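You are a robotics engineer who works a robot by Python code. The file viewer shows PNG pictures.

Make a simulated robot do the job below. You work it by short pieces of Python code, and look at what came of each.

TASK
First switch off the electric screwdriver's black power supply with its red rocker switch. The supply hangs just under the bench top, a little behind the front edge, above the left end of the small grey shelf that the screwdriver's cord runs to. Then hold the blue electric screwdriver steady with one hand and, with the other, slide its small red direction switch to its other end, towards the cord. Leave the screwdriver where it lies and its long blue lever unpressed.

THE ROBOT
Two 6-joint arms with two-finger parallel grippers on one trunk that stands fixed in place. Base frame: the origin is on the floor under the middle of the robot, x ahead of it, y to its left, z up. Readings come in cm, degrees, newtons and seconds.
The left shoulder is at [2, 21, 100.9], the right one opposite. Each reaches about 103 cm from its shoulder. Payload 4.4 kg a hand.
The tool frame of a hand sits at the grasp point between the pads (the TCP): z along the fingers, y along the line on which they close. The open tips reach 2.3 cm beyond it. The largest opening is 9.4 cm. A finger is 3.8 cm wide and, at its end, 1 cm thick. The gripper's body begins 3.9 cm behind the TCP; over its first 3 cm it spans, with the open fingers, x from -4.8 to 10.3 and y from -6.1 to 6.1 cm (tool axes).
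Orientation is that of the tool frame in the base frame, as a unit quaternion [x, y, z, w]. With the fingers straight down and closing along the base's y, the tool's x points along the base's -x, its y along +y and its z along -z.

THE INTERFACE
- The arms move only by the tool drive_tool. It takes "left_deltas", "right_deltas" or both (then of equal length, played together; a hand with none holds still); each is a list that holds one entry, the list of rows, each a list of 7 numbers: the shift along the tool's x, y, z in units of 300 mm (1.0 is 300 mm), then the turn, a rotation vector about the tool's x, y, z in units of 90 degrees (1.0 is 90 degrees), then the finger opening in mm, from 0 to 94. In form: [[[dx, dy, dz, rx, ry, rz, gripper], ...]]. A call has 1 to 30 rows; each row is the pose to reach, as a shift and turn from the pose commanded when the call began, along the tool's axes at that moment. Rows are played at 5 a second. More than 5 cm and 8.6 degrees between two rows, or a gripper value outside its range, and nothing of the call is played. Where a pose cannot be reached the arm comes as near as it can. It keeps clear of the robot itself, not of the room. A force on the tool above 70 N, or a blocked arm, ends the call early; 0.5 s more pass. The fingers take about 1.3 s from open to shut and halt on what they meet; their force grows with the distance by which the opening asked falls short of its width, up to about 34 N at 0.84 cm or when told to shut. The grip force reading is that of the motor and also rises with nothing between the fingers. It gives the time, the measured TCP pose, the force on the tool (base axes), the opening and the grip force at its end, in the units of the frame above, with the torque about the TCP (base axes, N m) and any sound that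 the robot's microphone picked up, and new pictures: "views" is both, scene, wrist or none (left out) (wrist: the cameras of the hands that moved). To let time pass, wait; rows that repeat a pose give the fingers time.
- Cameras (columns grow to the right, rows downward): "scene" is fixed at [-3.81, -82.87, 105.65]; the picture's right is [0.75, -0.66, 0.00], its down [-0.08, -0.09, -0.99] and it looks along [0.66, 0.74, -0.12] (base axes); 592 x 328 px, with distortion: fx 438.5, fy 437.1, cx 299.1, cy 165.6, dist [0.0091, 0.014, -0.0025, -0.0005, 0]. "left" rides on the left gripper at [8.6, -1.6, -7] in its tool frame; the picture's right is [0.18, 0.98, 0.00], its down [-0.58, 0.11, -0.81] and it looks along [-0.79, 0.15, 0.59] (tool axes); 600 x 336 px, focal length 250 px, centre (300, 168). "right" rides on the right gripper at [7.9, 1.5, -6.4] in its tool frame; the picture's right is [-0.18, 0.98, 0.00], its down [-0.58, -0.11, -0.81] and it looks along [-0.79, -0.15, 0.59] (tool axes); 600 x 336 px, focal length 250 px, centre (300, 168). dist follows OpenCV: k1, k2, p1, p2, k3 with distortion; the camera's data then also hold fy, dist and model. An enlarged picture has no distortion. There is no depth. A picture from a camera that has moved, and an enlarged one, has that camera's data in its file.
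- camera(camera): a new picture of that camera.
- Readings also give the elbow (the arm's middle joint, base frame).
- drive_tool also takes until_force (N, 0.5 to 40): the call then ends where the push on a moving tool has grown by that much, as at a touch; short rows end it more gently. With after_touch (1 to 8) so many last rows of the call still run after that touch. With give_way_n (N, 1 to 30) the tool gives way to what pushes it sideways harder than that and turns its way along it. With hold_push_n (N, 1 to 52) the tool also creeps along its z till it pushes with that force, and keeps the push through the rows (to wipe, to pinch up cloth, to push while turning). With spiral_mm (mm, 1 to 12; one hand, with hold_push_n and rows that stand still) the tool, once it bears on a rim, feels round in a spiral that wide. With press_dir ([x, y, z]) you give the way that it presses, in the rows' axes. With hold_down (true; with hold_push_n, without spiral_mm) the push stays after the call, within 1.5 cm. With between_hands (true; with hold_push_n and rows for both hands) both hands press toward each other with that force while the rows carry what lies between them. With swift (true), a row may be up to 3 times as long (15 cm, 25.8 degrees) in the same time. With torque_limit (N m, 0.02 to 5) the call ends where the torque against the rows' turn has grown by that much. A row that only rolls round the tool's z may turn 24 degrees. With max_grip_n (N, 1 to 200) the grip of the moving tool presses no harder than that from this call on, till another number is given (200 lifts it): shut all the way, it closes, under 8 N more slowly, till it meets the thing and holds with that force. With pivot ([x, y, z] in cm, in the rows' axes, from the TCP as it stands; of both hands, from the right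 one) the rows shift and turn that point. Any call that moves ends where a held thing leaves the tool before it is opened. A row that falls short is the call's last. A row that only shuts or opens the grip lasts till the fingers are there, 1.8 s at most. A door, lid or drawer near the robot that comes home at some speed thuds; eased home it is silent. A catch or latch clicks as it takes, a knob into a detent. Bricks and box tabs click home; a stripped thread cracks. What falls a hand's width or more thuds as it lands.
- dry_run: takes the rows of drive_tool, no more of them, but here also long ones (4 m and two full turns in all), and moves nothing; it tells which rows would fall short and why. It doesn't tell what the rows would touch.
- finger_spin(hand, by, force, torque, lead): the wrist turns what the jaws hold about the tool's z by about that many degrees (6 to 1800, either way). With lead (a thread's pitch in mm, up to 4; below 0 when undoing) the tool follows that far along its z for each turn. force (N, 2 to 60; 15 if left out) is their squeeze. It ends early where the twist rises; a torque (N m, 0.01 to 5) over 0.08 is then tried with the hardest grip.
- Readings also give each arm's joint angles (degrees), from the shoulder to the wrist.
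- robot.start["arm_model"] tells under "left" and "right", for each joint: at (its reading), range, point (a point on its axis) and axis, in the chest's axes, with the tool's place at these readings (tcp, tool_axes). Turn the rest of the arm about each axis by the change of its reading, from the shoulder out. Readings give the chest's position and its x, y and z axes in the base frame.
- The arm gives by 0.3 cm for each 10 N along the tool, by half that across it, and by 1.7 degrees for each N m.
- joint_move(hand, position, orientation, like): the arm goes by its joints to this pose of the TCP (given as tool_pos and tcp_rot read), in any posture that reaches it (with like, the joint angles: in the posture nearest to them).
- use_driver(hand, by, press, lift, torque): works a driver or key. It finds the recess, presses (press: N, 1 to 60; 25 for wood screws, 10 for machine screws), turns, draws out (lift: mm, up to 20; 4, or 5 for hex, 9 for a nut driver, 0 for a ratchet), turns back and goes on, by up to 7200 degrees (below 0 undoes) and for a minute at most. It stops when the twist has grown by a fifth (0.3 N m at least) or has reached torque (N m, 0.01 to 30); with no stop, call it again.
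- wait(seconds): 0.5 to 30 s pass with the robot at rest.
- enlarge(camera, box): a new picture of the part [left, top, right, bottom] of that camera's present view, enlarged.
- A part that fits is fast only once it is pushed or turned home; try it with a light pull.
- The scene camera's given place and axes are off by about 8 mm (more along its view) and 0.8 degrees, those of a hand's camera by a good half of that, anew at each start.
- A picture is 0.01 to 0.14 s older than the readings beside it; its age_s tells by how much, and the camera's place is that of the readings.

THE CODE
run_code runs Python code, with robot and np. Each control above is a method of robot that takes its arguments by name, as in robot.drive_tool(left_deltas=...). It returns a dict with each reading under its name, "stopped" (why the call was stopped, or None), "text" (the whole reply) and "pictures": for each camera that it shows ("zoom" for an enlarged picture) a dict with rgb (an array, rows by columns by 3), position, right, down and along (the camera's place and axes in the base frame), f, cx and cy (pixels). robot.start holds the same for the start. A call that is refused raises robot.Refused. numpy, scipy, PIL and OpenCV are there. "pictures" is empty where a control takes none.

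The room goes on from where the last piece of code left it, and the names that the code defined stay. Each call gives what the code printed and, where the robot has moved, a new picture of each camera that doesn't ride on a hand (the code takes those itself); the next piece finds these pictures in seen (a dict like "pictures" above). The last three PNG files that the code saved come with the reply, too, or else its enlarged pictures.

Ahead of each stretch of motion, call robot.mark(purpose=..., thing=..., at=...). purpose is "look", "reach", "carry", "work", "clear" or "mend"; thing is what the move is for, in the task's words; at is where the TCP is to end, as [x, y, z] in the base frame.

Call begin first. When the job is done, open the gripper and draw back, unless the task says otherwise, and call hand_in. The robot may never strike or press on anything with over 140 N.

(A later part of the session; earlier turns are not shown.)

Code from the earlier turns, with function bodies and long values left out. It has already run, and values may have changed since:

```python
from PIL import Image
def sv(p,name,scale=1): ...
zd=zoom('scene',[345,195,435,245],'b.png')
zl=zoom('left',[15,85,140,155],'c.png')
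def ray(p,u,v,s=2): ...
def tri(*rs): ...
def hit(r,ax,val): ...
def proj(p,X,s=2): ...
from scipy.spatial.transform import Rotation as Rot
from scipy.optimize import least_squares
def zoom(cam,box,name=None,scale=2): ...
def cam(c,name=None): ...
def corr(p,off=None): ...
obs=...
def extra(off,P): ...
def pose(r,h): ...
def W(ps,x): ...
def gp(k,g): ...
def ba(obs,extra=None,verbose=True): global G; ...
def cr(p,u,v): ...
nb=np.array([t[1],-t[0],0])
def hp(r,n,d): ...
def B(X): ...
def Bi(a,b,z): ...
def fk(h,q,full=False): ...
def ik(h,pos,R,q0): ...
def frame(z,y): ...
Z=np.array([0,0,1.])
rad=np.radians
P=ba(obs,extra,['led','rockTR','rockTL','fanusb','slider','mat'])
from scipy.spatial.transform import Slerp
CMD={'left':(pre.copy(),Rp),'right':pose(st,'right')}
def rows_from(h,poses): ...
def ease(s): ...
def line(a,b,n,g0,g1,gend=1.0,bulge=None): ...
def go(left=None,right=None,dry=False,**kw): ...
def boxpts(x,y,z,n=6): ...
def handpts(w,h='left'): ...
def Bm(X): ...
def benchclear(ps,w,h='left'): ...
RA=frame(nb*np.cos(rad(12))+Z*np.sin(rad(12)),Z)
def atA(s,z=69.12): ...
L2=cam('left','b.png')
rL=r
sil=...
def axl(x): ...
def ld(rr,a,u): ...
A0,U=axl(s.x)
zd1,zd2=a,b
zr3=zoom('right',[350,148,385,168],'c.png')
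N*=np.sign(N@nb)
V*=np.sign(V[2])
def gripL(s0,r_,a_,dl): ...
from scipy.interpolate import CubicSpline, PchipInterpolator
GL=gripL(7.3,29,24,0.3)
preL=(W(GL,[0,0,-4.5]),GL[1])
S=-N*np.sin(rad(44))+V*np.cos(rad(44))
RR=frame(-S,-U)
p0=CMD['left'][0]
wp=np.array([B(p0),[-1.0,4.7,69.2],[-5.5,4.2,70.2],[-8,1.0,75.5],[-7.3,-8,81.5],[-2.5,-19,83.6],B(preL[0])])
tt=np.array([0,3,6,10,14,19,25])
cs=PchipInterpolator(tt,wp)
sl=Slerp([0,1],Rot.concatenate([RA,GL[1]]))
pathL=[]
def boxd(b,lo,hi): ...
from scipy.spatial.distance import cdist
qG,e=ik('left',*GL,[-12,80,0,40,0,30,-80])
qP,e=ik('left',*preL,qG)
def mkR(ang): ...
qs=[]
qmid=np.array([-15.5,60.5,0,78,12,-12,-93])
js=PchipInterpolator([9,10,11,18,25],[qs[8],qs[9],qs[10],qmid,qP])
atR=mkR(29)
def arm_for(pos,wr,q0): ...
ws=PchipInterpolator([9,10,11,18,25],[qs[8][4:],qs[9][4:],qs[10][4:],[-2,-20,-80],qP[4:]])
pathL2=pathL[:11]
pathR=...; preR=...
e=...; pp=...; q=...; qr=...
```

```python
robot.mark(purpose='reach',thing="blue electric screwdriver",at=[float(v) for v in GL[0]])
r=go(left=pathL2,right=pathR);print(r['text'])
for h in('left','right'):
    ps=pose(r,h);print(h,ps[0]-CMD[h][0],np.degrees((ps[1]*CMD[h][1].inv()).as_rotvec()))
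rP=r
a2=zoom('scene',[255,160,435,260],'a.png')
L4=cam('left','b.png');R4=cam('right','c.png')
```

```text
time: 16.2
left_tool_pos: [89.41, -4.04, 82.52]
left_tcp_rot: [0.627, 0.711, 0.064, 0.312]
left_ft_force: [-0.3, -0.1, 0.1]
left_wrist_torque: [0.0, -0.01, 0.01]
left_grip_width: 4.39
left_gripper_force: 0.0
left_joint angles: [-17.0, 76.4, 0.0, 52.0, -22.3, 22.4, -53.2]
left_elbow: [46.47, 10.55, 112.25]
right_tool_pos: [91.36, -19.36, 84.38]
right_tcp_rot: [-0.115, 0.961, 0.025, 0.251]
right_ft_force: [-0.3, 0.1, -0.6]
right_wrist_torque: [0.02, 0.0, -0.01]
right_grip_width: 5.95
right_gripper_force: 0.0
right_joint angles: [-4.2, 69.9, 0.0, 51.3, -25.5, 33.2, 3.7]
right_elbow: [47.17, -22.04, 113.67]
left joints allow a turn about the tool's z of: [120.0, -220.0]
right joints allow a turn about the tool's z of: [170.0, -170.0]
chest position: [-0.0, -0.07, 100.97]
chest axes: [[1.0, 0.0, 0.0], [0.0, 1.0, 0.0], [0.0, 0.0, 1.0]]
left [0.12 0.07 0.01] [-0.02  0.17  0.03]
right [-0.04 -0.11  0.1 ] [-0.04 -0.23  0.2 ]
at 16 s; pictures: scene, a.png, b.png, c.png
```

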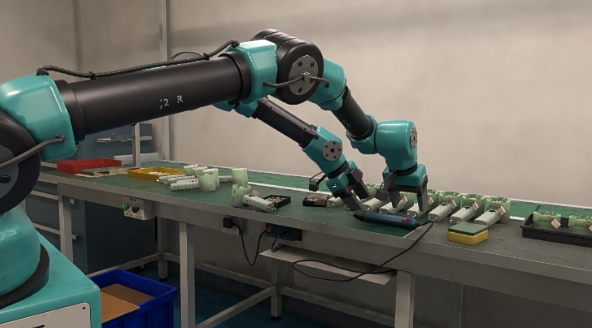

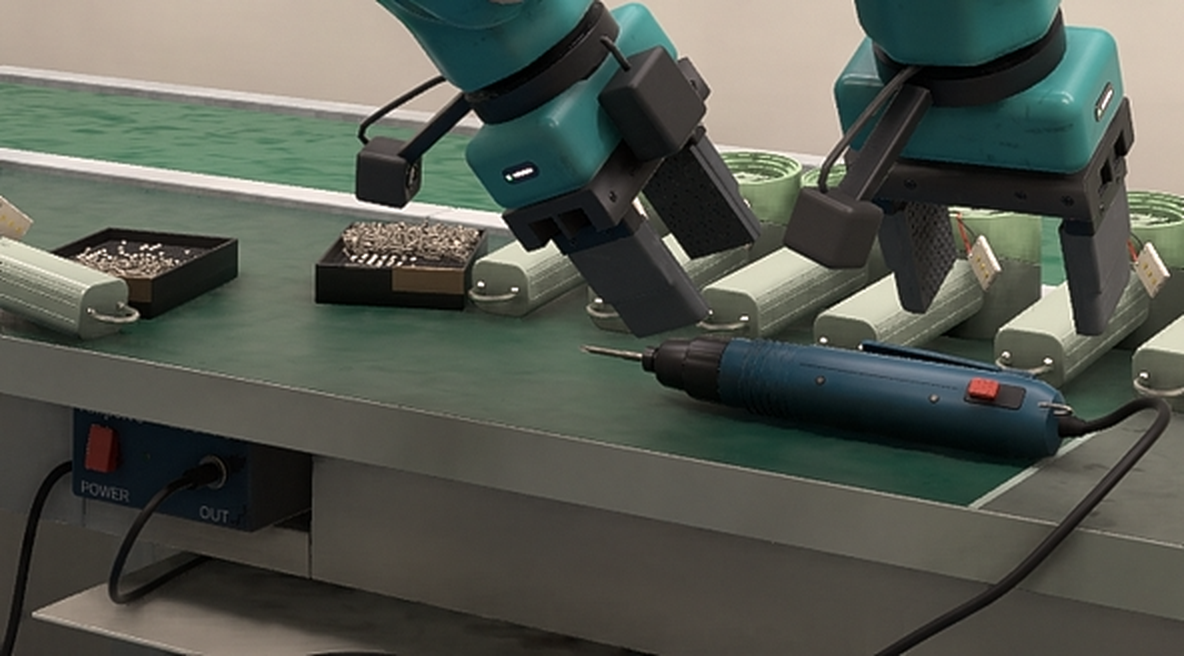

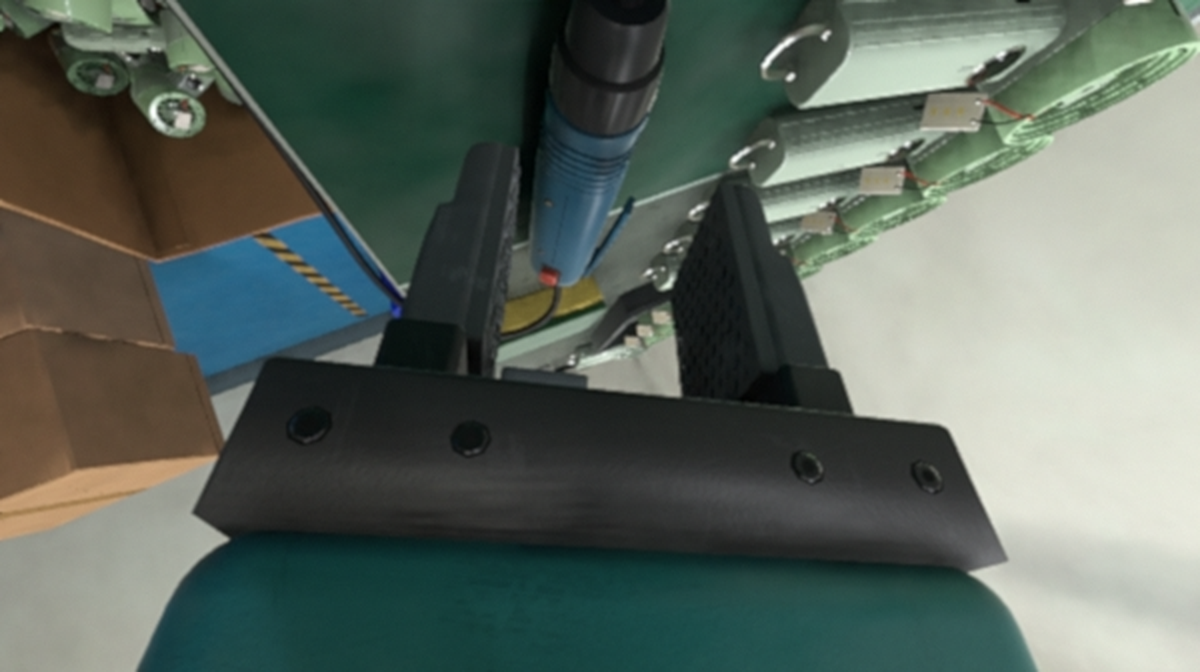

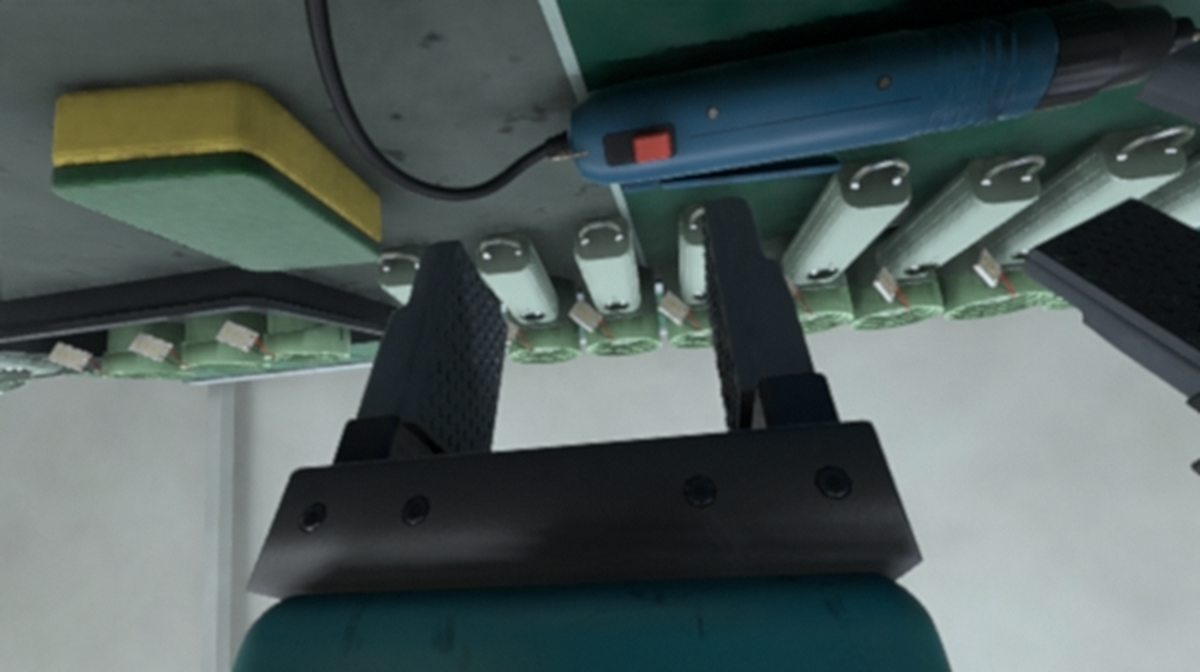

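```python
from PIL import ImageDraw
L4z=zoom('left',[220,20,380,160],'a.png')
R4z=zoom('right',[275,35,385,100],'b.png')
R4y=zoom('right',[400,0,600,112],'c.png')
for pic in (L4z,R4z,R4y):
    print({k:proj(corr(pic),P[k]).round(0) for k in ['screw1','screw2','slider','levertip']})
```

```text
{'screw1': array([473., 503.]), 'screw2': array([494., 385.]), 'slider': array([487., 567.]), 'levertip': array([690., 397.])}
{'screw1': array([893., 210.]), 'screw2': array([1785.,   55.]), 'slider': array([583., 393.]), 'levertip': array([1551.,  481.])}
{'screw1': array([-250.,  332.]), 'screw2': array([268., 242.]), 'slider': array([-430.,  438.]), 'levertip': array([132., 489.])}
at 16 s; pictures: a.png, b.png, c.png
```

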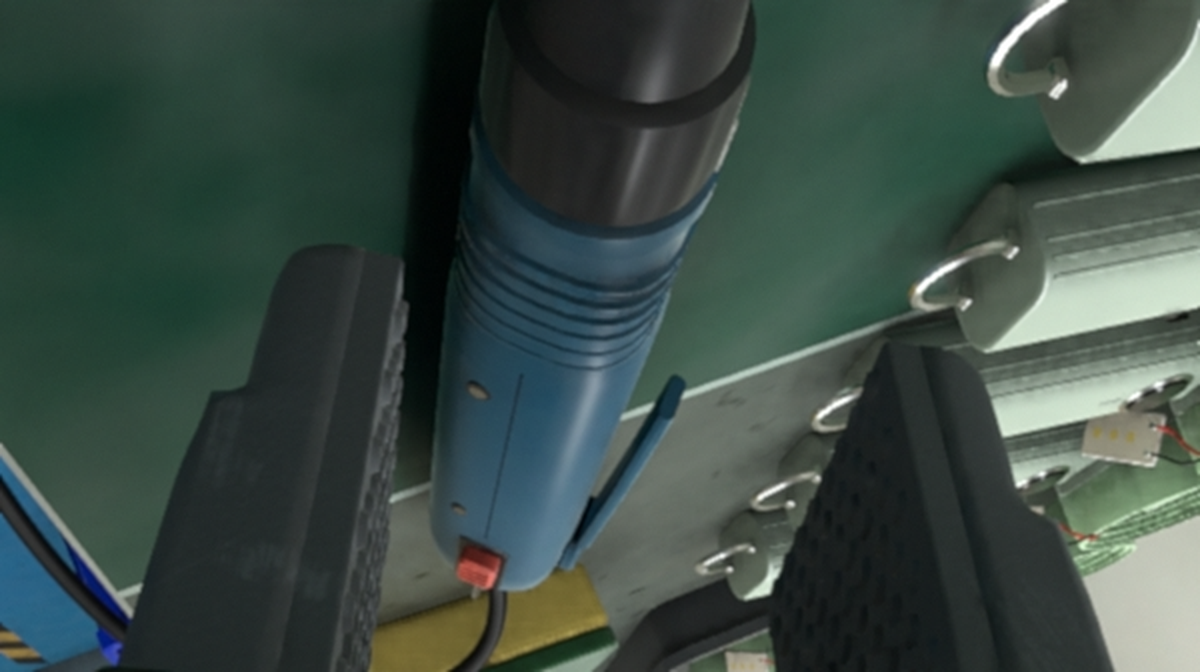

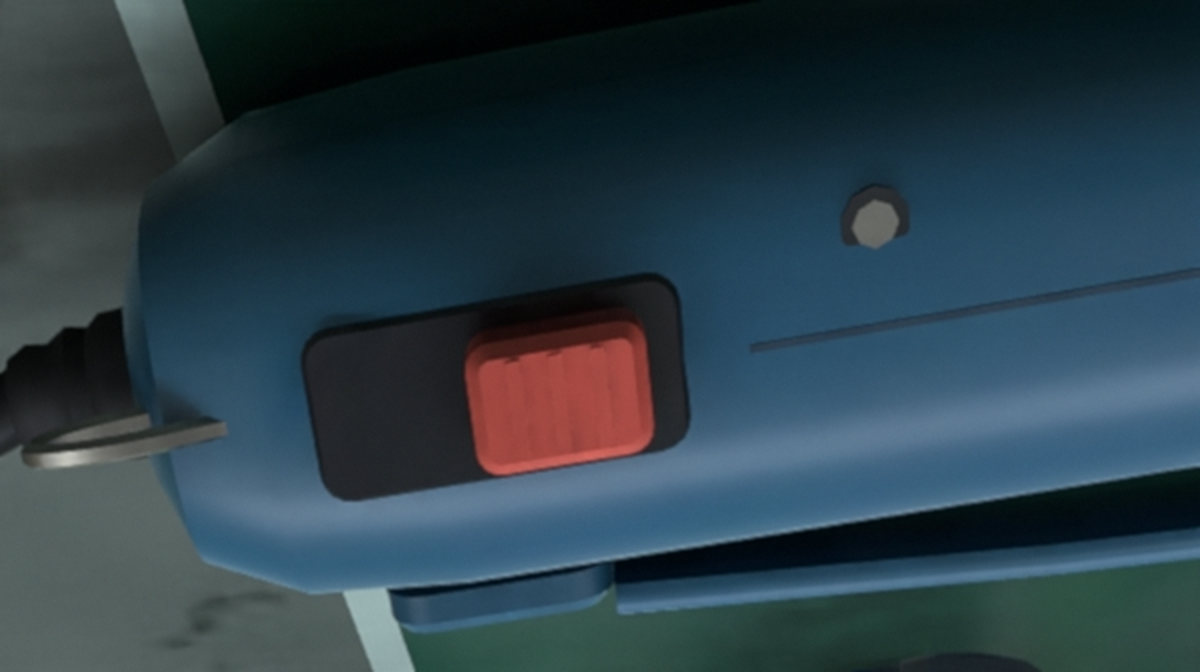

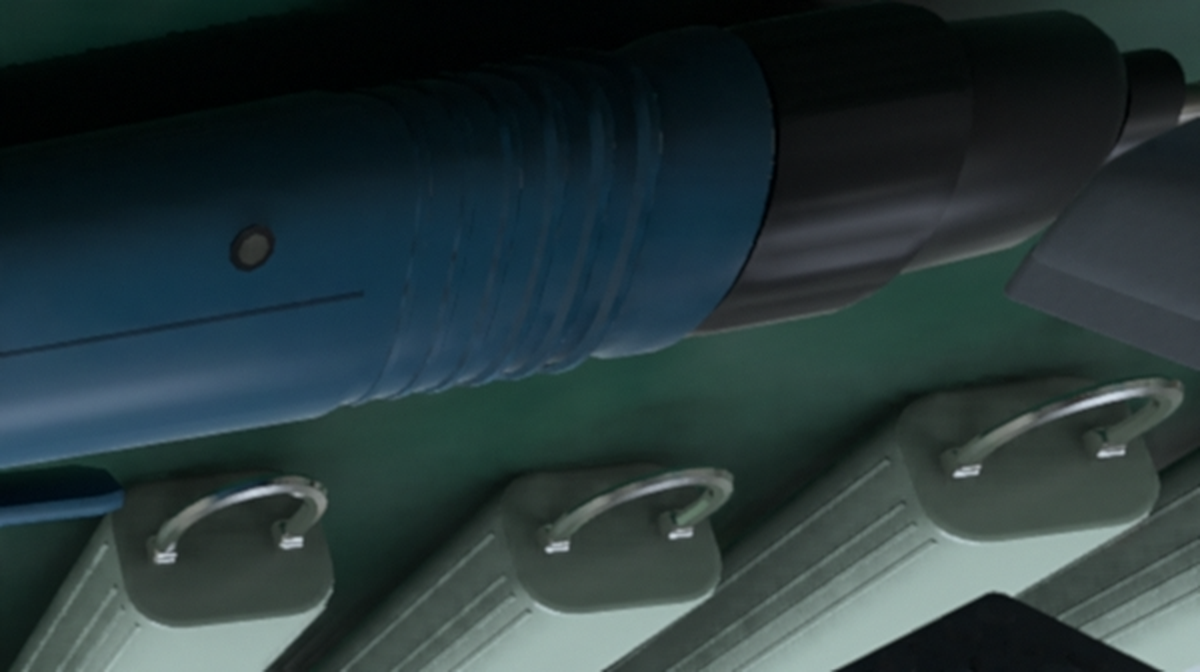

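```python
obs['screw1']+= [(L4z,457,508),(R4z,876,223)]
obs['screw2']+= [(L4z,477,390),(R4y,254,247)]
obs['slider']=[(zd2,460,296),(zr3,560,338),(zl,228,331),(L4z,476,573),(R4z,562,402)]
obs['line1']=[(zd2,333,303),(zr3,752,274),(R4z,751,348),(zl,303,329)]
obs['line2']=[(zd1,1031,347),(R4y,363,294),(L4z,521,374),(zl,618,317)]
obs['led'].append((L2,521,232))
obs['levertip']+=[(L4z,673,395),(R4y,115,487)]
P=ba(obs,extra,['screw1','screw2','slider','line1','line2','levertip','mat','led','tip'])
sil2=sil+[(L4z,443,340),(L4z,432,500),(L4z,640,375),(L4z,598,475),(R4z,500,54),(R4z,750,3),(R4z,450,583),(R4z,800,528),(R4z,1200,468),(R4y,100,450),(R4y,300,418),(R4y,300,93),(R4y,50,142)]
def f2(x):
    a,u=axl(x);out=[]
    for o in sil2:
        d,s=ld(cr(*o),a,u);out.append(d-x[4]-x[5]*(s-15))
    for k in('tip','bitbase'): out+=list(0.5*np.cross(P[k]-a,u))
    return out
s=least_squares(f2,[8.7,76.6,8,76.8,1.7,0]);print(s.x,np.array(s.fun));A0,U=axl(s.x)
N=np.cross(U,Z); N/=np.linalg.norm(N); N*=np.sign(N@nb); V=np.cross(N,U); V*=np.sign(V[2])
def cyl(X):
    d=X-A0;rr=d-U*(d@U);return np.array([d@U,np.linalg.norm(rr),np.degrees(np.arctan2(-rr@N,rr@V))])
for k in ['tip','bitbase','screw2','levertip','screw1','slider','line1','line2']: print(k,B(P[k]),cyl(P[k]))
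ang=cyl(P['slider'])[2];S=-N*np.sin(rad(ang))+V*np.cos(rad(ang))
print('slider ends',[cyl(hp(cr(R4z,u,v),S,A0@S+1.8)) for u,v in [(650,380),(469,405)]],'plate',[cyl(hp(cr(R4z,u,v),S,A0@S+1.55)) for u,v in [(685,360),(312,415)]])
print('cord',[B(hit(cr(R4,u,v),2,76.6)) for u,v in [(520,168),(450,193),(370,150),(320,30)]],[proj(corr(zd),hit(cr(R4,u,v),2,76.6)).round(0) for u,v in [(520,168),(450,193),(370,150),(320,30)]])
```

```text
cost 28.33389746367352 {'scene': array([ 0.39, -0.04,  1.23, -0.14,  0.4 , -0.89]), 'left': array([-0.03,  0.52, -0.15,  0.22,  0.1 , -0.46]), 'right': array([ 0.33, -0.47, -2.08,  0.24, -0.48,  0.38])} [ 2.67  2.17  3.95 -4.86  1.86]
slider [ 94.07 -16.63  78.04] sd [0.05 0.05 0.05] [2.5, 4.4, 0.6, 0.5, 0.8]
screw1 [ 93.47 -14.72  77.26] sd [0.06 0.05 0.05] [1.2, 1.0, 1.6, 4.2, 5.3]
screw2 [92.28 -9.84 77.25] sd [0.05 0.05 0.05] [0.2, 0.4, 2.2, 1.8]
tip [90.97  2.52 76.5 ] sd [0.18 0.14 0.12] [0.1, 0.1]
levertip [95.45 -9.64 78.19] sd [0.06 0.05 0.05] [4.9, 0.3, 2.8, 2.0]
mat [ 87.91 -20.57  75.03] sd [0.12 0.08 0.08] [0.5, 0.6]
led [82.99 23.39 68.38] sd [0.08 0.05 0.05] [3.0, 1.5, 2.2]
line1 [ 94.06 -15.4   77.73] sd [0.06 0.05 0.05] [1.6, 1.6, 1.8, 0.2]
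line2 [92.43 -8.66 77.69] sd [0.05 0.05 0.05] [1.0, 2.9, 2.3, 1.1]
[6.7, 5.2, 1.6, 1.9, 2.3, 2.4, 2.1, 3.4, 0.8, 0.9, 0.4, 0.9, 1.6, 1.0, 1.6, 1.3, 4.3, 1.5, 2.0, 4.1, 1.0, 1.6, 3.1, 2.1, 7.2, 4.6, 4.6, 4.9, 7.0, 14.9]
[ 8.51 76.57  8.03 76.77  1.59 -0.  ] [-0.04 -0.01 -0.05 -0.04 -0.01 -0.03 -0.03 -0.02 -0.02  0.    0.01 -0.03
  0.01 -0.05 -0.05  0.05  0.03  0.05 -0.02 -0.02  0.02  0.04  0.05  0.04
  0.04  0.06  0.01  0.    0.01  0.01 -0.03 -0.01 -0.04  0.03  0.01  0.04]
tip [  8.58 -20.1   76.5 ] [   0.1     0.1  -133.72]
bitbase [  8.34 -23.47  76.67] [ 3.48  0.11 51.83]
screw2 [  6.78 -32.4   77.25] [12.44  1.56 68.75]
levertip [  9.9  -32.99  78.19] [ 12.97   2.25 -48.11]
screw1 [  6.73 -37.42  77.26] [17.46  1.5  69.26]
slider [  6.83 -39.42  78.04] [19.46  1.8  44.13]
line1 [  7.13 -38.22  77.73] [18.26  1.4  44.63]
line2 [  7.22 -31.3   77.69] [11.33  1.45 45.59]
slider ends [array([18.92,  1.8 , 45.6 ]), array([20.04,  1.8 , 46.74])] plate [array([18.68,  1.55, 45.99]), array([21.04,  1.55, 48.05])]
cord [array([  9.35, -44.72,  76.6 ]), array([ 10.44, -48.25,  76.6 ]), array([  6.32, -49.13,  76.6 ]), array([  1.16, -46.83,  76.6 ])] [array([1082.,  399.]), array([1275.,  415.]), array([1260.,  467.]), array([1055.,  506.])]
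at 16 s; pictures: none, as the robot has not moved
```

```python
CMD['left']=pose(rP,'left');CMD['right']=pose(rP,'right')
GL=gripL(7.3,29,24,0.28)
robot.mark(purpose='reach',thing="blue electric screwdriver",at=[float(v) for v in GL[0]])
print(GL[1].inv().apply(CMD['left'][0]-GL[0]))
path=[(W(GL,[0,y,z]),GL[1],g) for y,z,g in [(.1,-3.8,44),(.15,-3.0,42),(.15,-2.2,40),(.12,-1.5,40),(.12,-.9,40),(.12,-.45,40),(.12,-.15,40)]]
r=go(left=path,until_force=5);print(r['text']);print(GL[1].inv().apply(pose(r,'left')[0]-GL[0]))
a3=zoom('scene',[335,190,405,230],'a.png')
L5=zoom('left',[200,30,420,170],'b.png');R5=zoom('right',[380,0,600,124],'c.png')
```

```text
[ 0.07  0.29 -4.42]
time: 18.5
left_tool_pos: [91.41, -5.55, 79.06]
left_tcp_rot: [0.627, 0.711, 0.064, 0.312]
left_ft_force: [-0.1, -0.1, -0.4]
left_wrist_torque: [0.03, -0.01, -0.01]
left_grip_width: 4.11
left_gripper_force: 0.1
left_joint angles: [-16.8, 85.4, 0.0, 36.3, -17.3, 28.7, -58.8]
left_elbow: [46.97, 8.12, 105.1]
right_tool_pos: [91.35, -19.36, 84.4]
right_tcp_rot: [-0.115, 0.961, 0.025, 0.251]
right_ft_force: [0.7, -0.2, -0.9]
right_wrist_torque: [0.01, -0.02, -0.02]
right_grip_width: 5.95
right_gripper_force: 0.0
right_joint angles: [-4.2, 69.9, 0.0, 51.4, -25.5, 33.1, 3.8]
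right_elbow: [47.13, -22.16, 113.44]
left joints allow a turn about the tool's z of: [110.0, -230.0]
chest position: [-0.0, -0.07, 100.97]
chest axes: [[1.0, 0.0, 0.0], [0.0, 1.0, 0.0], [0.0, 0.0, 1.0]]
[-0.11  0.01 -0.16]
at 18 s; pictures: scene, a.png, b.png, c.png
```

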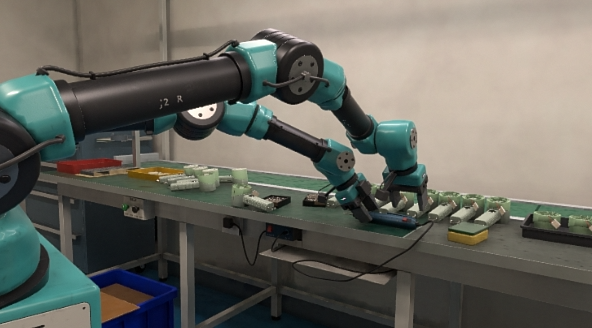

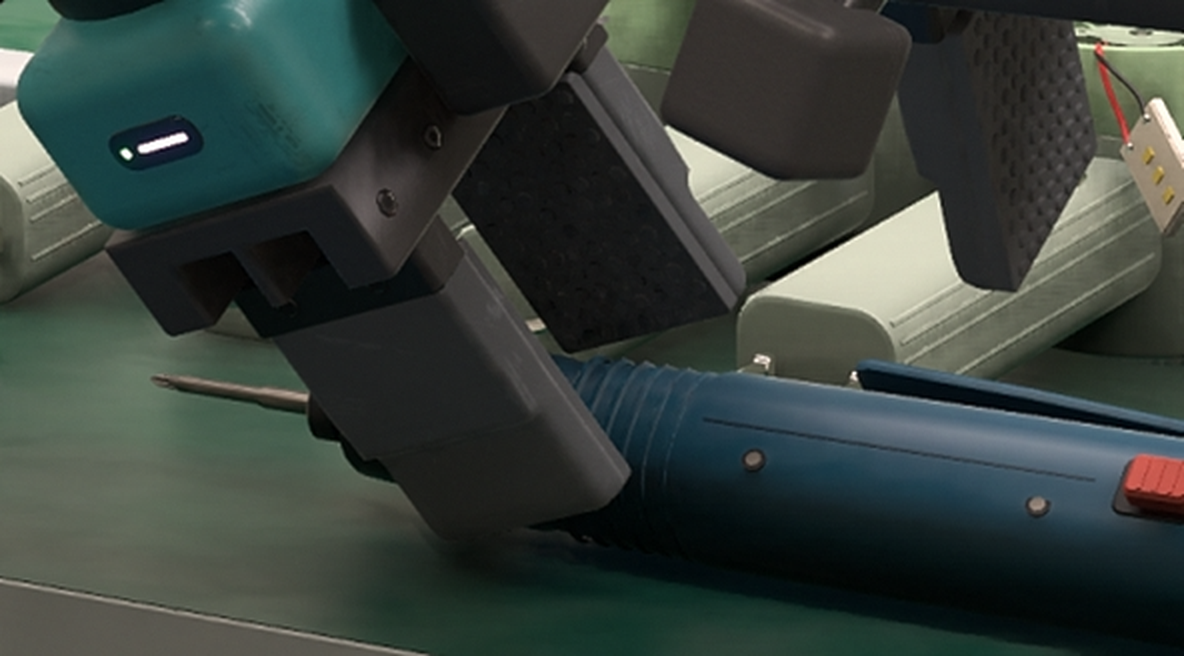

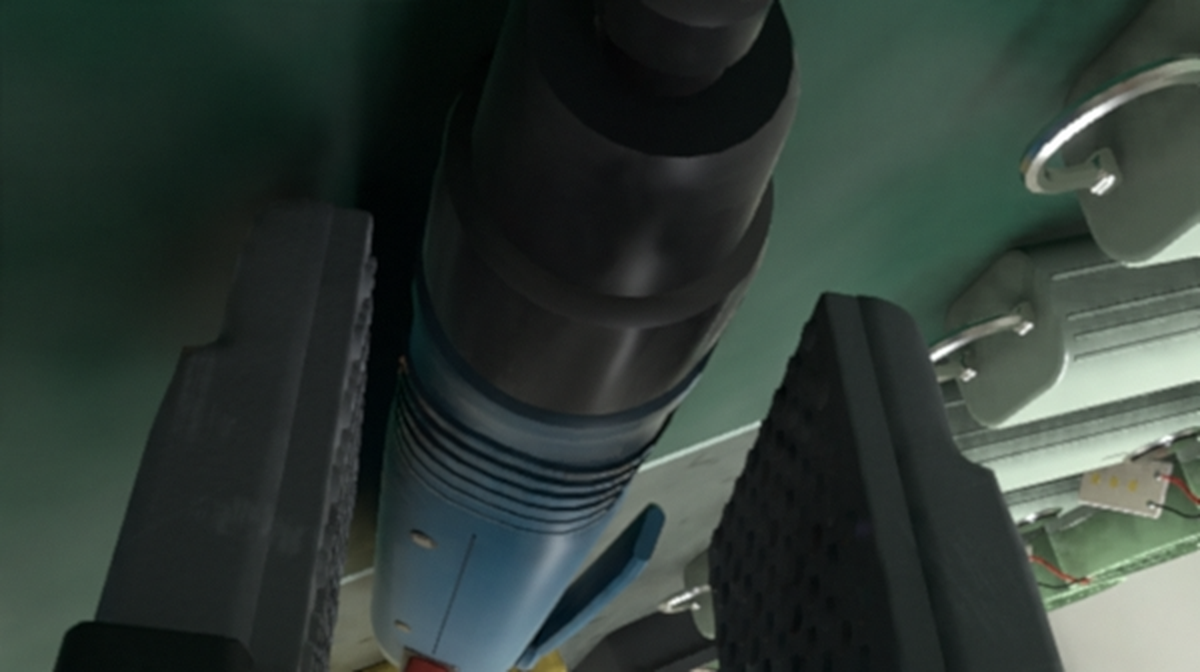

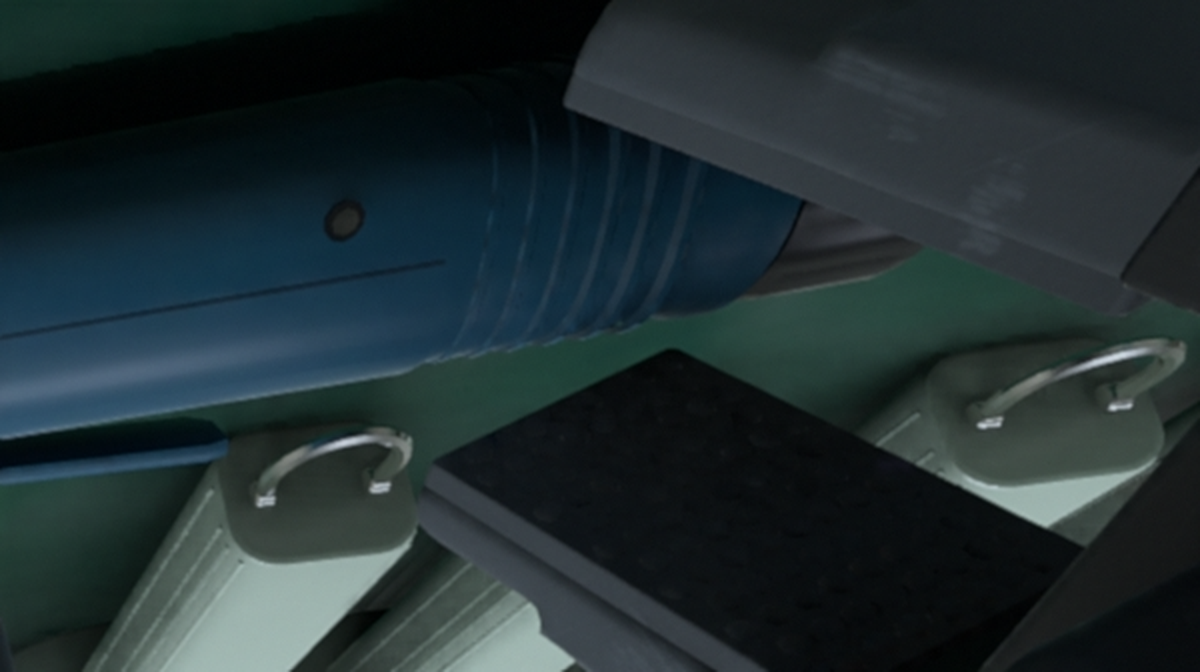

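```python
rG=r;ps=pose(rG,'left');w=4.11/2
for nm,x in dict(near_p=[1.85,-w,2.3],near_m=[-1.85,-w,2.3],far_p=[1.85,w,2.3],far_m=[-1.85,w,2.3]).items():
    print(nm,[proj(corr(p),W(ps,x)).round(0) for p in (a3,L5,R5)])
for k in ['screw1','screw2','line2']: print(k,[proj(corr(p),P[k]).round(0) for p in (a3,L5,R5)])
dn=N*np.sin(rad(29))-V*np.cos(rad(29)); yy=N*np.cos(rad(29))+V*np.sin(rad(29))
def gc(X): d=X-A0; return np.array([d@U,d@yy,d@dn])
for nm,o in dict(far_p=[(a3,566,352),(L5,822,293),(R5,672,347)],far_m=[(a3,731,312),(L5,709,548),(R5,433,461)],near_m=[(a3,632,470),(R5,562,106)]).items():
    x,e=tri(*[cr(*k) for k in o]);print(nm,gc(x),e)
for nm,x in dict(near_p=[1.85,-w,2.3],near_m=[-1.85,-w,2.3],far_p=[1.85,w,2.3],far_m=[-1.85,w,2.3]).items(): print(nm,gc(W(ps,x)))
print('lowest',W(ps,[1.85,-w-1,2.3]))
print([np.round(ld(cr(L5,u,v),A0,U),2) for u,v in [(415,275),(712,352),(385,450),(615,510),(372,610),(550,615)]])
```

```text
near_p [array([467., 514.]), array([365., 223.]), array([857., -36.])]
near_m [array([632., 475.]), array([344., 498.]), array([563.,  96.])]
far_p [array([564., 363.]), array([787., 295.]), array([677., 328.])]
far_m [array([726., 322.]), array([682., 544.]), array([436., 443.])]
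screw1 [array([1038.,  504.]), array([405., 625.]), array([-118.,  303.])]
screw2 [array([753., 459.]), array([424., 539.]), array([346., 220.])]
line2 [array([704., 419.]), array([476., 532.]), array([445., 262.])]
far_p [7.22 2.37 0.13] [0.01 0.01 0.02]
far_m [10.65  2.37 -1.39] [0.02 0.04 0.02]
near_m [10.69 -1.95 -1.43] [0.01 0.01]
near_p [ 7.32 -2.06  0.09]
near_m [10.71 -2.04 -1.41]
far_p [7.31 2.05 0.1 ]
far_m [10.7   2.07 -1.39]
lowest [89.98 -5.15 75.08]
[array([1.55, 7.95]), array([1.48, 7.24]), array([ 1.65, 12.49]), array([ 1.57, 11.59]), array([ 1.56, 21.18]), array([ 1.67, 16.84])]
at 18 s; pictures: none, as the robot has not moved
```

```python
robot.mark(purpose='work',thing="blue electric screwdriver",at=[float(v) for v in GL[0]])
c=CMD['left']
path=[(W(c,[0.02,-.02,.03]),c[1],36),(W(c,[0.05,-.06,.1]),c[1],32),(W(c,[0.07,-.08,.17]),c[1],28),(W(c,[0.07,-.08,.17]),c[1],0)]
r=go(left=path,max_grip_n=18);print(r['text']);print(GL[1].inv().apply(pose(r,'left')[0]-GL[0]))
a4=zoom('scene',[345,190,425,235],'a.png')
L6=zoom('left',[200,30,420,170],'b.png');R6=zoom('right',[270,0,560,160],'c.png')
for k in ['screw1','screw2','line2','slider']: print(k,[proj(corr(p),P[k]).round(0) for p in (a4,L6,R6)])
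```

```text
time: 19.8
left_tool_pos: [91.3, -5.27, 79.27]
left_tcp_rot: [0.628, 0.708, 0.067, 0.315]
left_ft_force: [-8.6, 3.1, 10.4]
left_wrist_torque: [0.12, 0.08, 0.04]
left_grip_width: 2.8
left_gripper_force: 15.8
left_joint angles: [-16.8, 84.5, 0.0, 38.0, -18.0, 27.5, -58.4]
left_elbow: [46.84, 8.39, 105.8]
right_tool_pos: [91.32, -19.38, 84.43]
right_tcp_rot: [-0.115, 0.961, 0.025, 0.251]
right_ft_force: [0.4, -0.3, 0.1]
right_wrist_torque: [0.02, 0.0, 0.0]
right_grip_width: 5.95
right_gripper_force: 0.1
right_joint angles: [-4.2, 69.8, 0.0, 51.4, -25.5, 33.1, 3.8]
right_elbow: [47.13, -22.16, 113.44]
left joints allow a turn about the tool's z of: [110.0, -230.0]
chest position: [-0.03, -0.06, 100.97]
chest axes: [[1.0, 0.0001, 0.0003], [-0.0001, 1.0, -0.0001], [-0.0003, 0.0001, 1.0]]
[ 0.08  0.07 -0.47]
screw1 [array([771., 448.]), array([405., 613.]), array([359., 230.])]
screw2 [array([518., 408.]), array([423., 524.]), array([713., 167.])]
line2 [array([474., 372.]), array([474., 517.]), array([788., 199.])]
slider [array([880., 421.]), array([423., 672.]), array([234., 304.])]
at 20 s; pictures: scene, a.png, b.png, c.png
```

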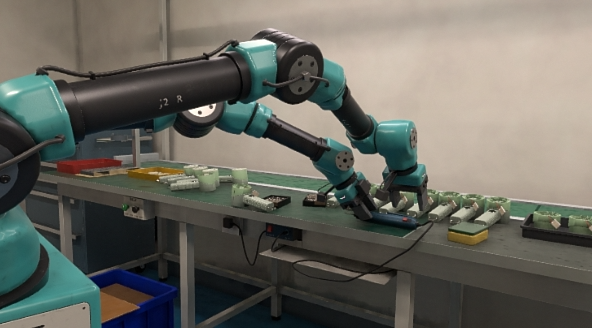

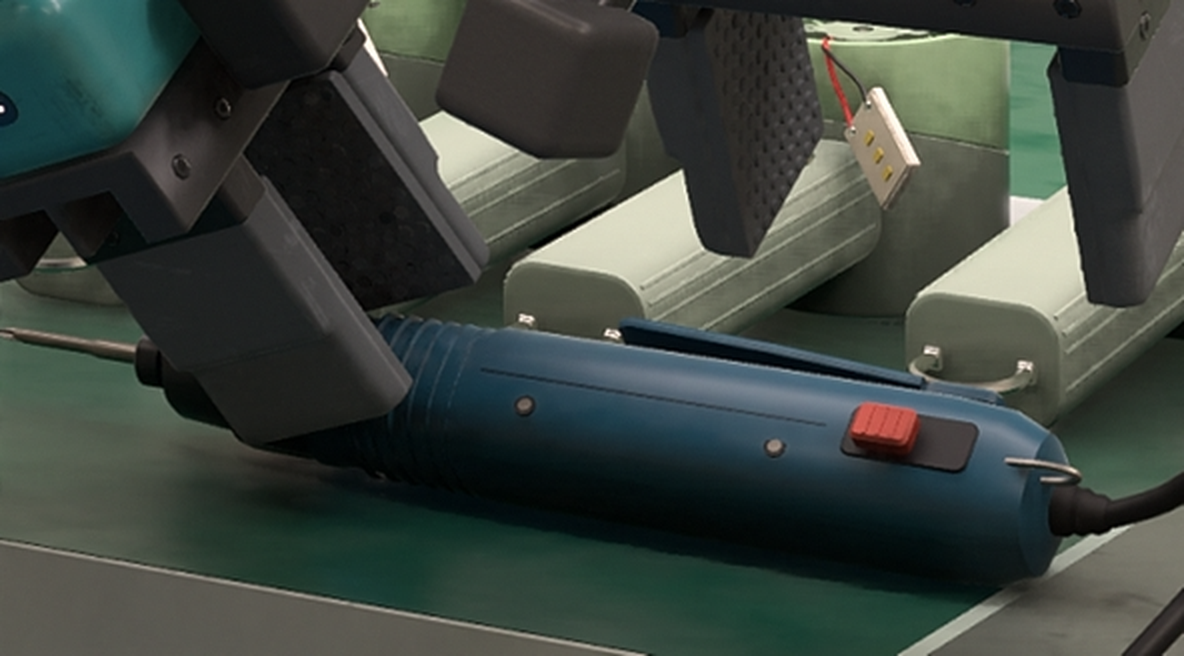

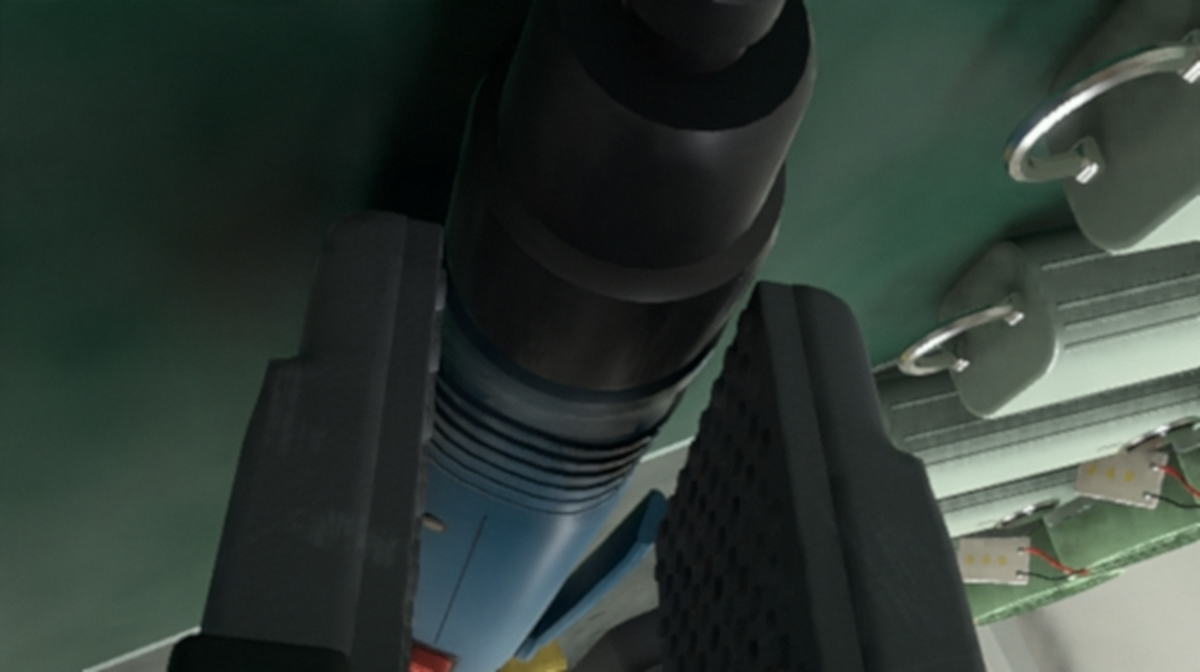

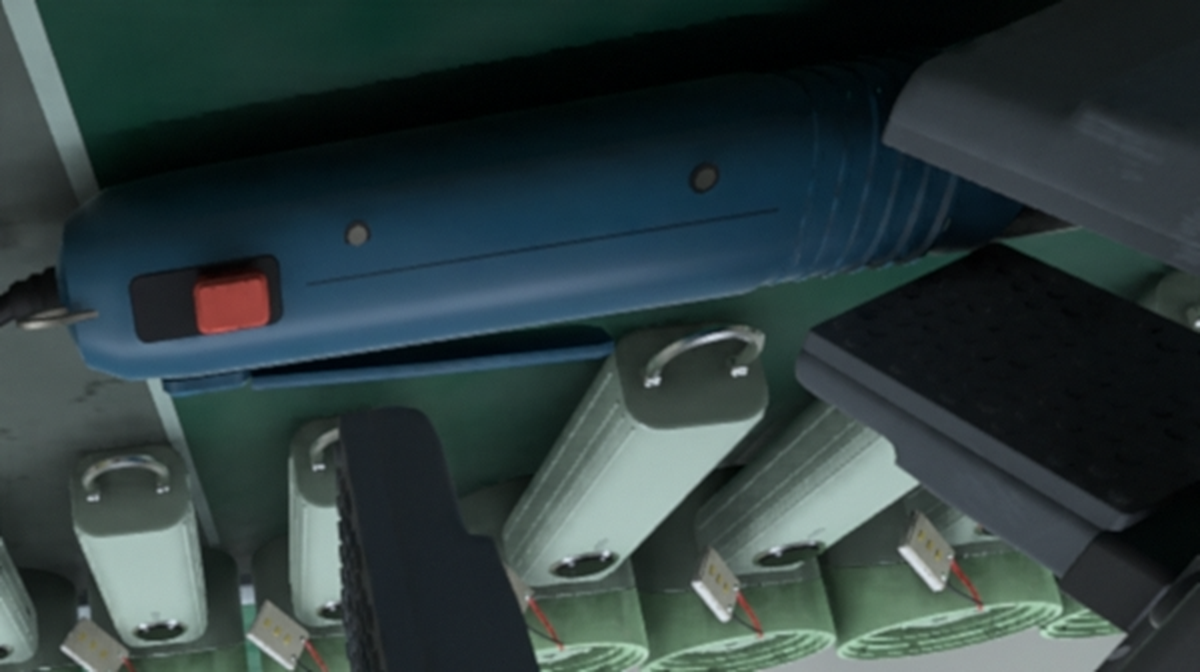

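```python
r=robot.wait(seconds=0.5);print(r['text']);print(GL[1].inv().apply(pose(r,'left')[0]-GL[0]))
a5=zoom('scene',[345,190,425,235],'a.png')
L7=zoom('left',[265,50,365,130],'b.png')
Image.fromarray((255*(L7['rgb']/255.)**0.55).astype('uint8')).resize((1200,672),Image.LANCZOS).save('b.png')
R7=zoom('right',[275,35,385,100],'c.png')
```

```text
time: 20.3
left_tool_pos: [91.31, -5.27, 79.27]
left_tcp_rot: [0.628, 0.708, 0.067, 0.315]
left_ft_force: [-5.9, 2.7, 9.8]
left_mean force: [-7.2, 3.16, 10.4]
left_wrist_torque: [0.06, 0.12, 0.04]
left_grip_width: 2.8
left_gripper_force: 16.1
left_joint angles: [-16.8, 84.5, 0.0, 38.0, -18.0, 27.5, -58.4]
left_elbow: [46.84, 8.39, 105.8]
right_tool_pos: [91.33, -19.38, 84.43]
right_tcp_rot: [-0.115, 0.961, 0.025, 0.251]
right_ft_force: [-0.1, -0.2, 0.1]
right_mean force: [0.51, -0.23, 0.29]
right_wrist_torque: [0.01, 0.0, -0.01]
right_grip_width: 5.95
right_gripper_force: 0.2
right_joint angles: [-4.2, 69.8, 0.0, 51.4, -25.5, 33.1, 3.8]
right_elbow: [47.13, -22.16, 113.44]
chest position: [-0.02, -0.07, 100.97]
chest axes: [[1.0, 0.0, 0.0003], [0.0, 1.0, -0.0001], [-0.0003, 0.0001, 1.0]]
[ 0.08  0.08 -0.46]
at 20 s; pictures: scene, a.png, b.png, c.png
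```

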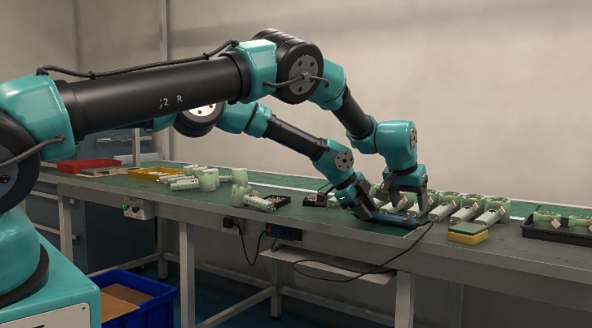

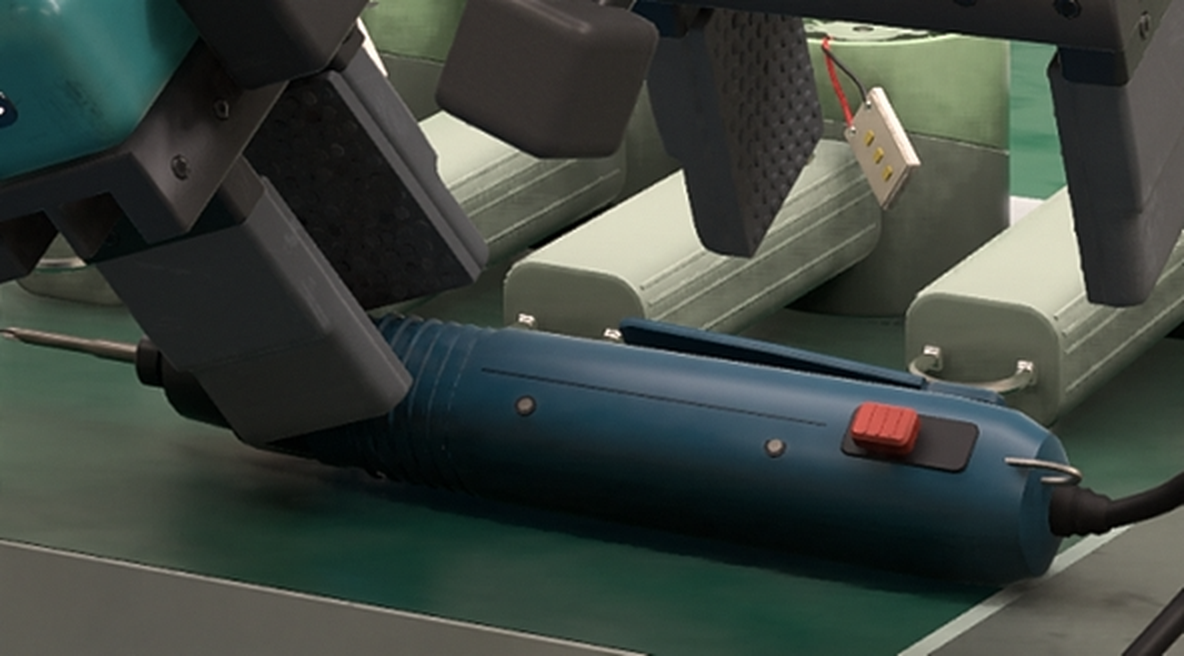

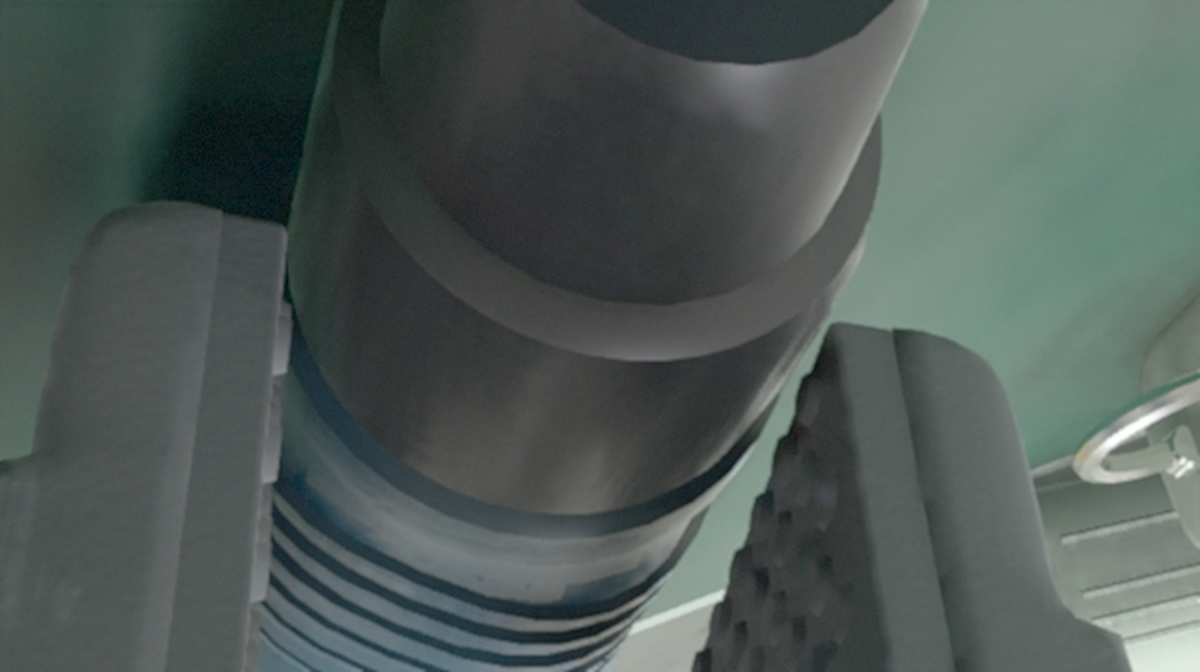

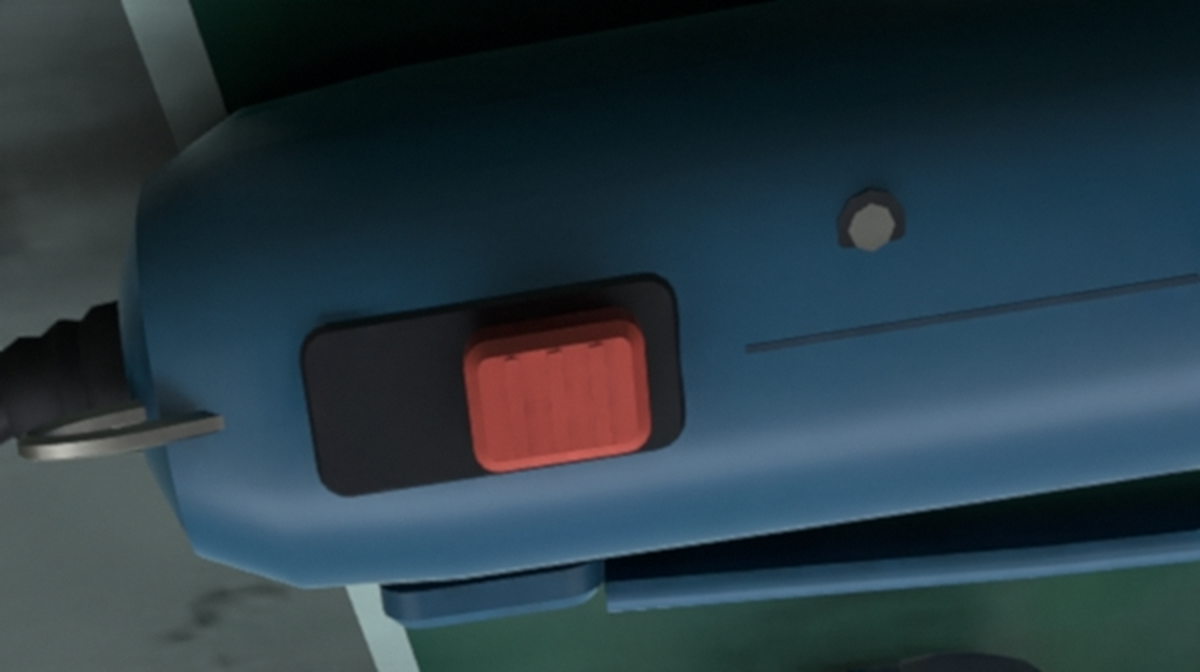

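```python
rH=r;psR=pose(rH,'right');CMD['right']=psR
poly=np.array([(990,397),(1040,383),(1080,358),(1110,346),(1140,350),(1153,370),(1143,400),(1100,445),(1030,520),(960,595)],float)
dense=np.array([np.interp(np.linspace(0,9,200),range(10),poly[:,i]) for i in(0,1)]).T
cord=[]
for (u,v),(lo,hi) in zip([(540,155),(520,168),(490,187),(450,193),(410,183),(370,150),(335,90)],[(0,50),(0,70),(20,90),(40,110),(70,140),(100,200),(100,200)]):
    c_=[tri(cr(R4,u,v),cr(zd,*d)) for d in dense[lo:hi]];i=np.argmin([k[1][0] for k in c_]);cord.append(c_[i][0]);print(B(c_[i][0]),c_[i][1],dense[lo+i])
cord=np.array(cord)
pp=pose(rP,'right')
for uv in [(706,200),(460,241)]:
    zt=pp[1].apply([0,0,1]);print(pp[1].inv().apply(hp(cr(R4,*uv),zt,W(pp,[0,0,2.3])@zt)-pp[0]))
atR=mkR(29)
cd=np.array([np.interp(np.linspace(0,6,80),range(7),cord[:,i]) for i in range(3)]).T
for s_ in (21.4,22.1,22.8): print(cdist(W(atR(s_,1.5),handpts(5.95,'right')['fing']),cd).min(),benchclear(atR(s_,1.5),6,'right'))
print('slider now',cyl(tri(cr(R7,560,400),cr(a5,882,421))[0]))
pathD=[(*atR(21.4,h),60) for h in [5.8,4.8,3.8,3.0,2.45,2.1,1.85,1.7,1.58,1.48,1.4]]
go(right=pathD,dry=True);
```

```text
[  8.32 -43.59  76.78] [0.01 0.01] [1010.35  391.3 ]
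[  8.22 -44.35  77.2 ] [0.01 0.01] [1047.04  378.6 ]
[  7.77 -45.38  77.97] [0. 0.] [1093.27  352.69]
[  6.88 -46.49  78.38] [0. 0.] [1136.68  349.56]
[  5.44 -47.14  78.54] [0. 0.] [1147.38  361.36]
[  3.96 -47.51  78.12] [0.01 0.01] [1142.35  400.68]
[  2.11 -47.19  77.47] [0. 0.] [1092.96  452.54]
[1.75 3.22 2.3 ]
[ 1.66 -3.03  2.3 ]
0.474710507412503 {'fing': 1.85, 'rail': 6.9, 'teal': 8.39, 'box': 9.56, 'cam': 7.55, 'wrist': 12.07}
0.166895778042204 {'fing': 1.86, 'rail': 6.91, 'teal': 8.4, 'box': 9.57, 'cam': 7.57, 'wrist': 12.08}
0.1180528948437334 {'fing': 1.86, 'rail': 6.92, 'teal': 8.4, 'box': 9.57, 'cam': 7.58, 'wrist': 12.09}
slider now [19.5   1.8  43.66]
every row is in reach
at 20 s; pictures: scene
```

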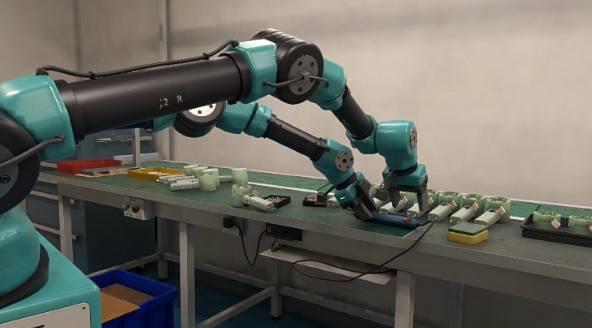

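```python
pathD=[(*atR(s_,h),50) for s_,h in [(21.4,5.8),(21.3,4.8),(21.2,3.8),(21.1,3.0),(21.1,2.45),(21.1,2.1),(21.1,1.88),(21.1,1.73),(21.1,1.62),(21.1,1.53),(21.1,1.46)]]
d=go(right=pathD,dry=True)
if 'every row' in d['text']:
    robot.mark(purpose='reach',thing="small red direction switch",at=[float(v) for v in pathD[-1][0]])
    r=go(right=pathD,until_force=3);print(r['text'])
    S2=-N*np.sin(rad(29))+V*np.cos(rad(29))
    def sh(r): d=W(pose(r,'right'),[0,0,2.3])-A0; return np.array([d@U,d@S2])
    print(sh(r))
    a6=zoom('scene',[380,195,440,235],'a.png');R8=zoom('right',[250,85,400,169],'b.png');L8=zoom('left',[240,140,330,190],'c.png')
```

```text
every row is in reach
time: 23.3
left_tool_pos: [91.34, -5.27, 79.27]
left_tcp_rot: [0.628, 0.708, 0.067, 0.316]
left_ft_force: [-5.8, 1.9, 10.1]
left_wrist_torque: [0.08, 0.04, 0.01]
left_grip_width: 2.79
left_gripper_force: 15.6
left_joint angles: [-16.8, 84.6, 0.0, 37.9, -18.0, 27.5, -58.5]
left_elbow: [46.78, 8.69, 105.99]
right_tool_pos: [93.26, -18.37, 80.03]
right_tcp_rot: [-0.111, 0.961, 0.024, 0.25]
right_ft_force: [-0.2, 0.5, -0.3]
right_wrist_torque: [-0.02, 0.02, -0.01]
right_grip_width: 4.97
right_gripper_force: 0.0
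right_joint angles: [-3.7, 78.3, 0.0, 39.0, -23.3, 36.6, 1.1]
right_elbow: [48.49, -20.05, 107.18]
right joints allow a turn about the tool's z of: [170.0, 0.0]
chest position: [-0.02, -0.07, 100.97]
chest axes: [[1.0, 0.0, 0.0003], [0.0, 1.0, 0.0], [-0.0003, 0.0, 1.0]]
[21.    1.74]
at 23 s; pictures: scene, a.png, b.png, c.png
```

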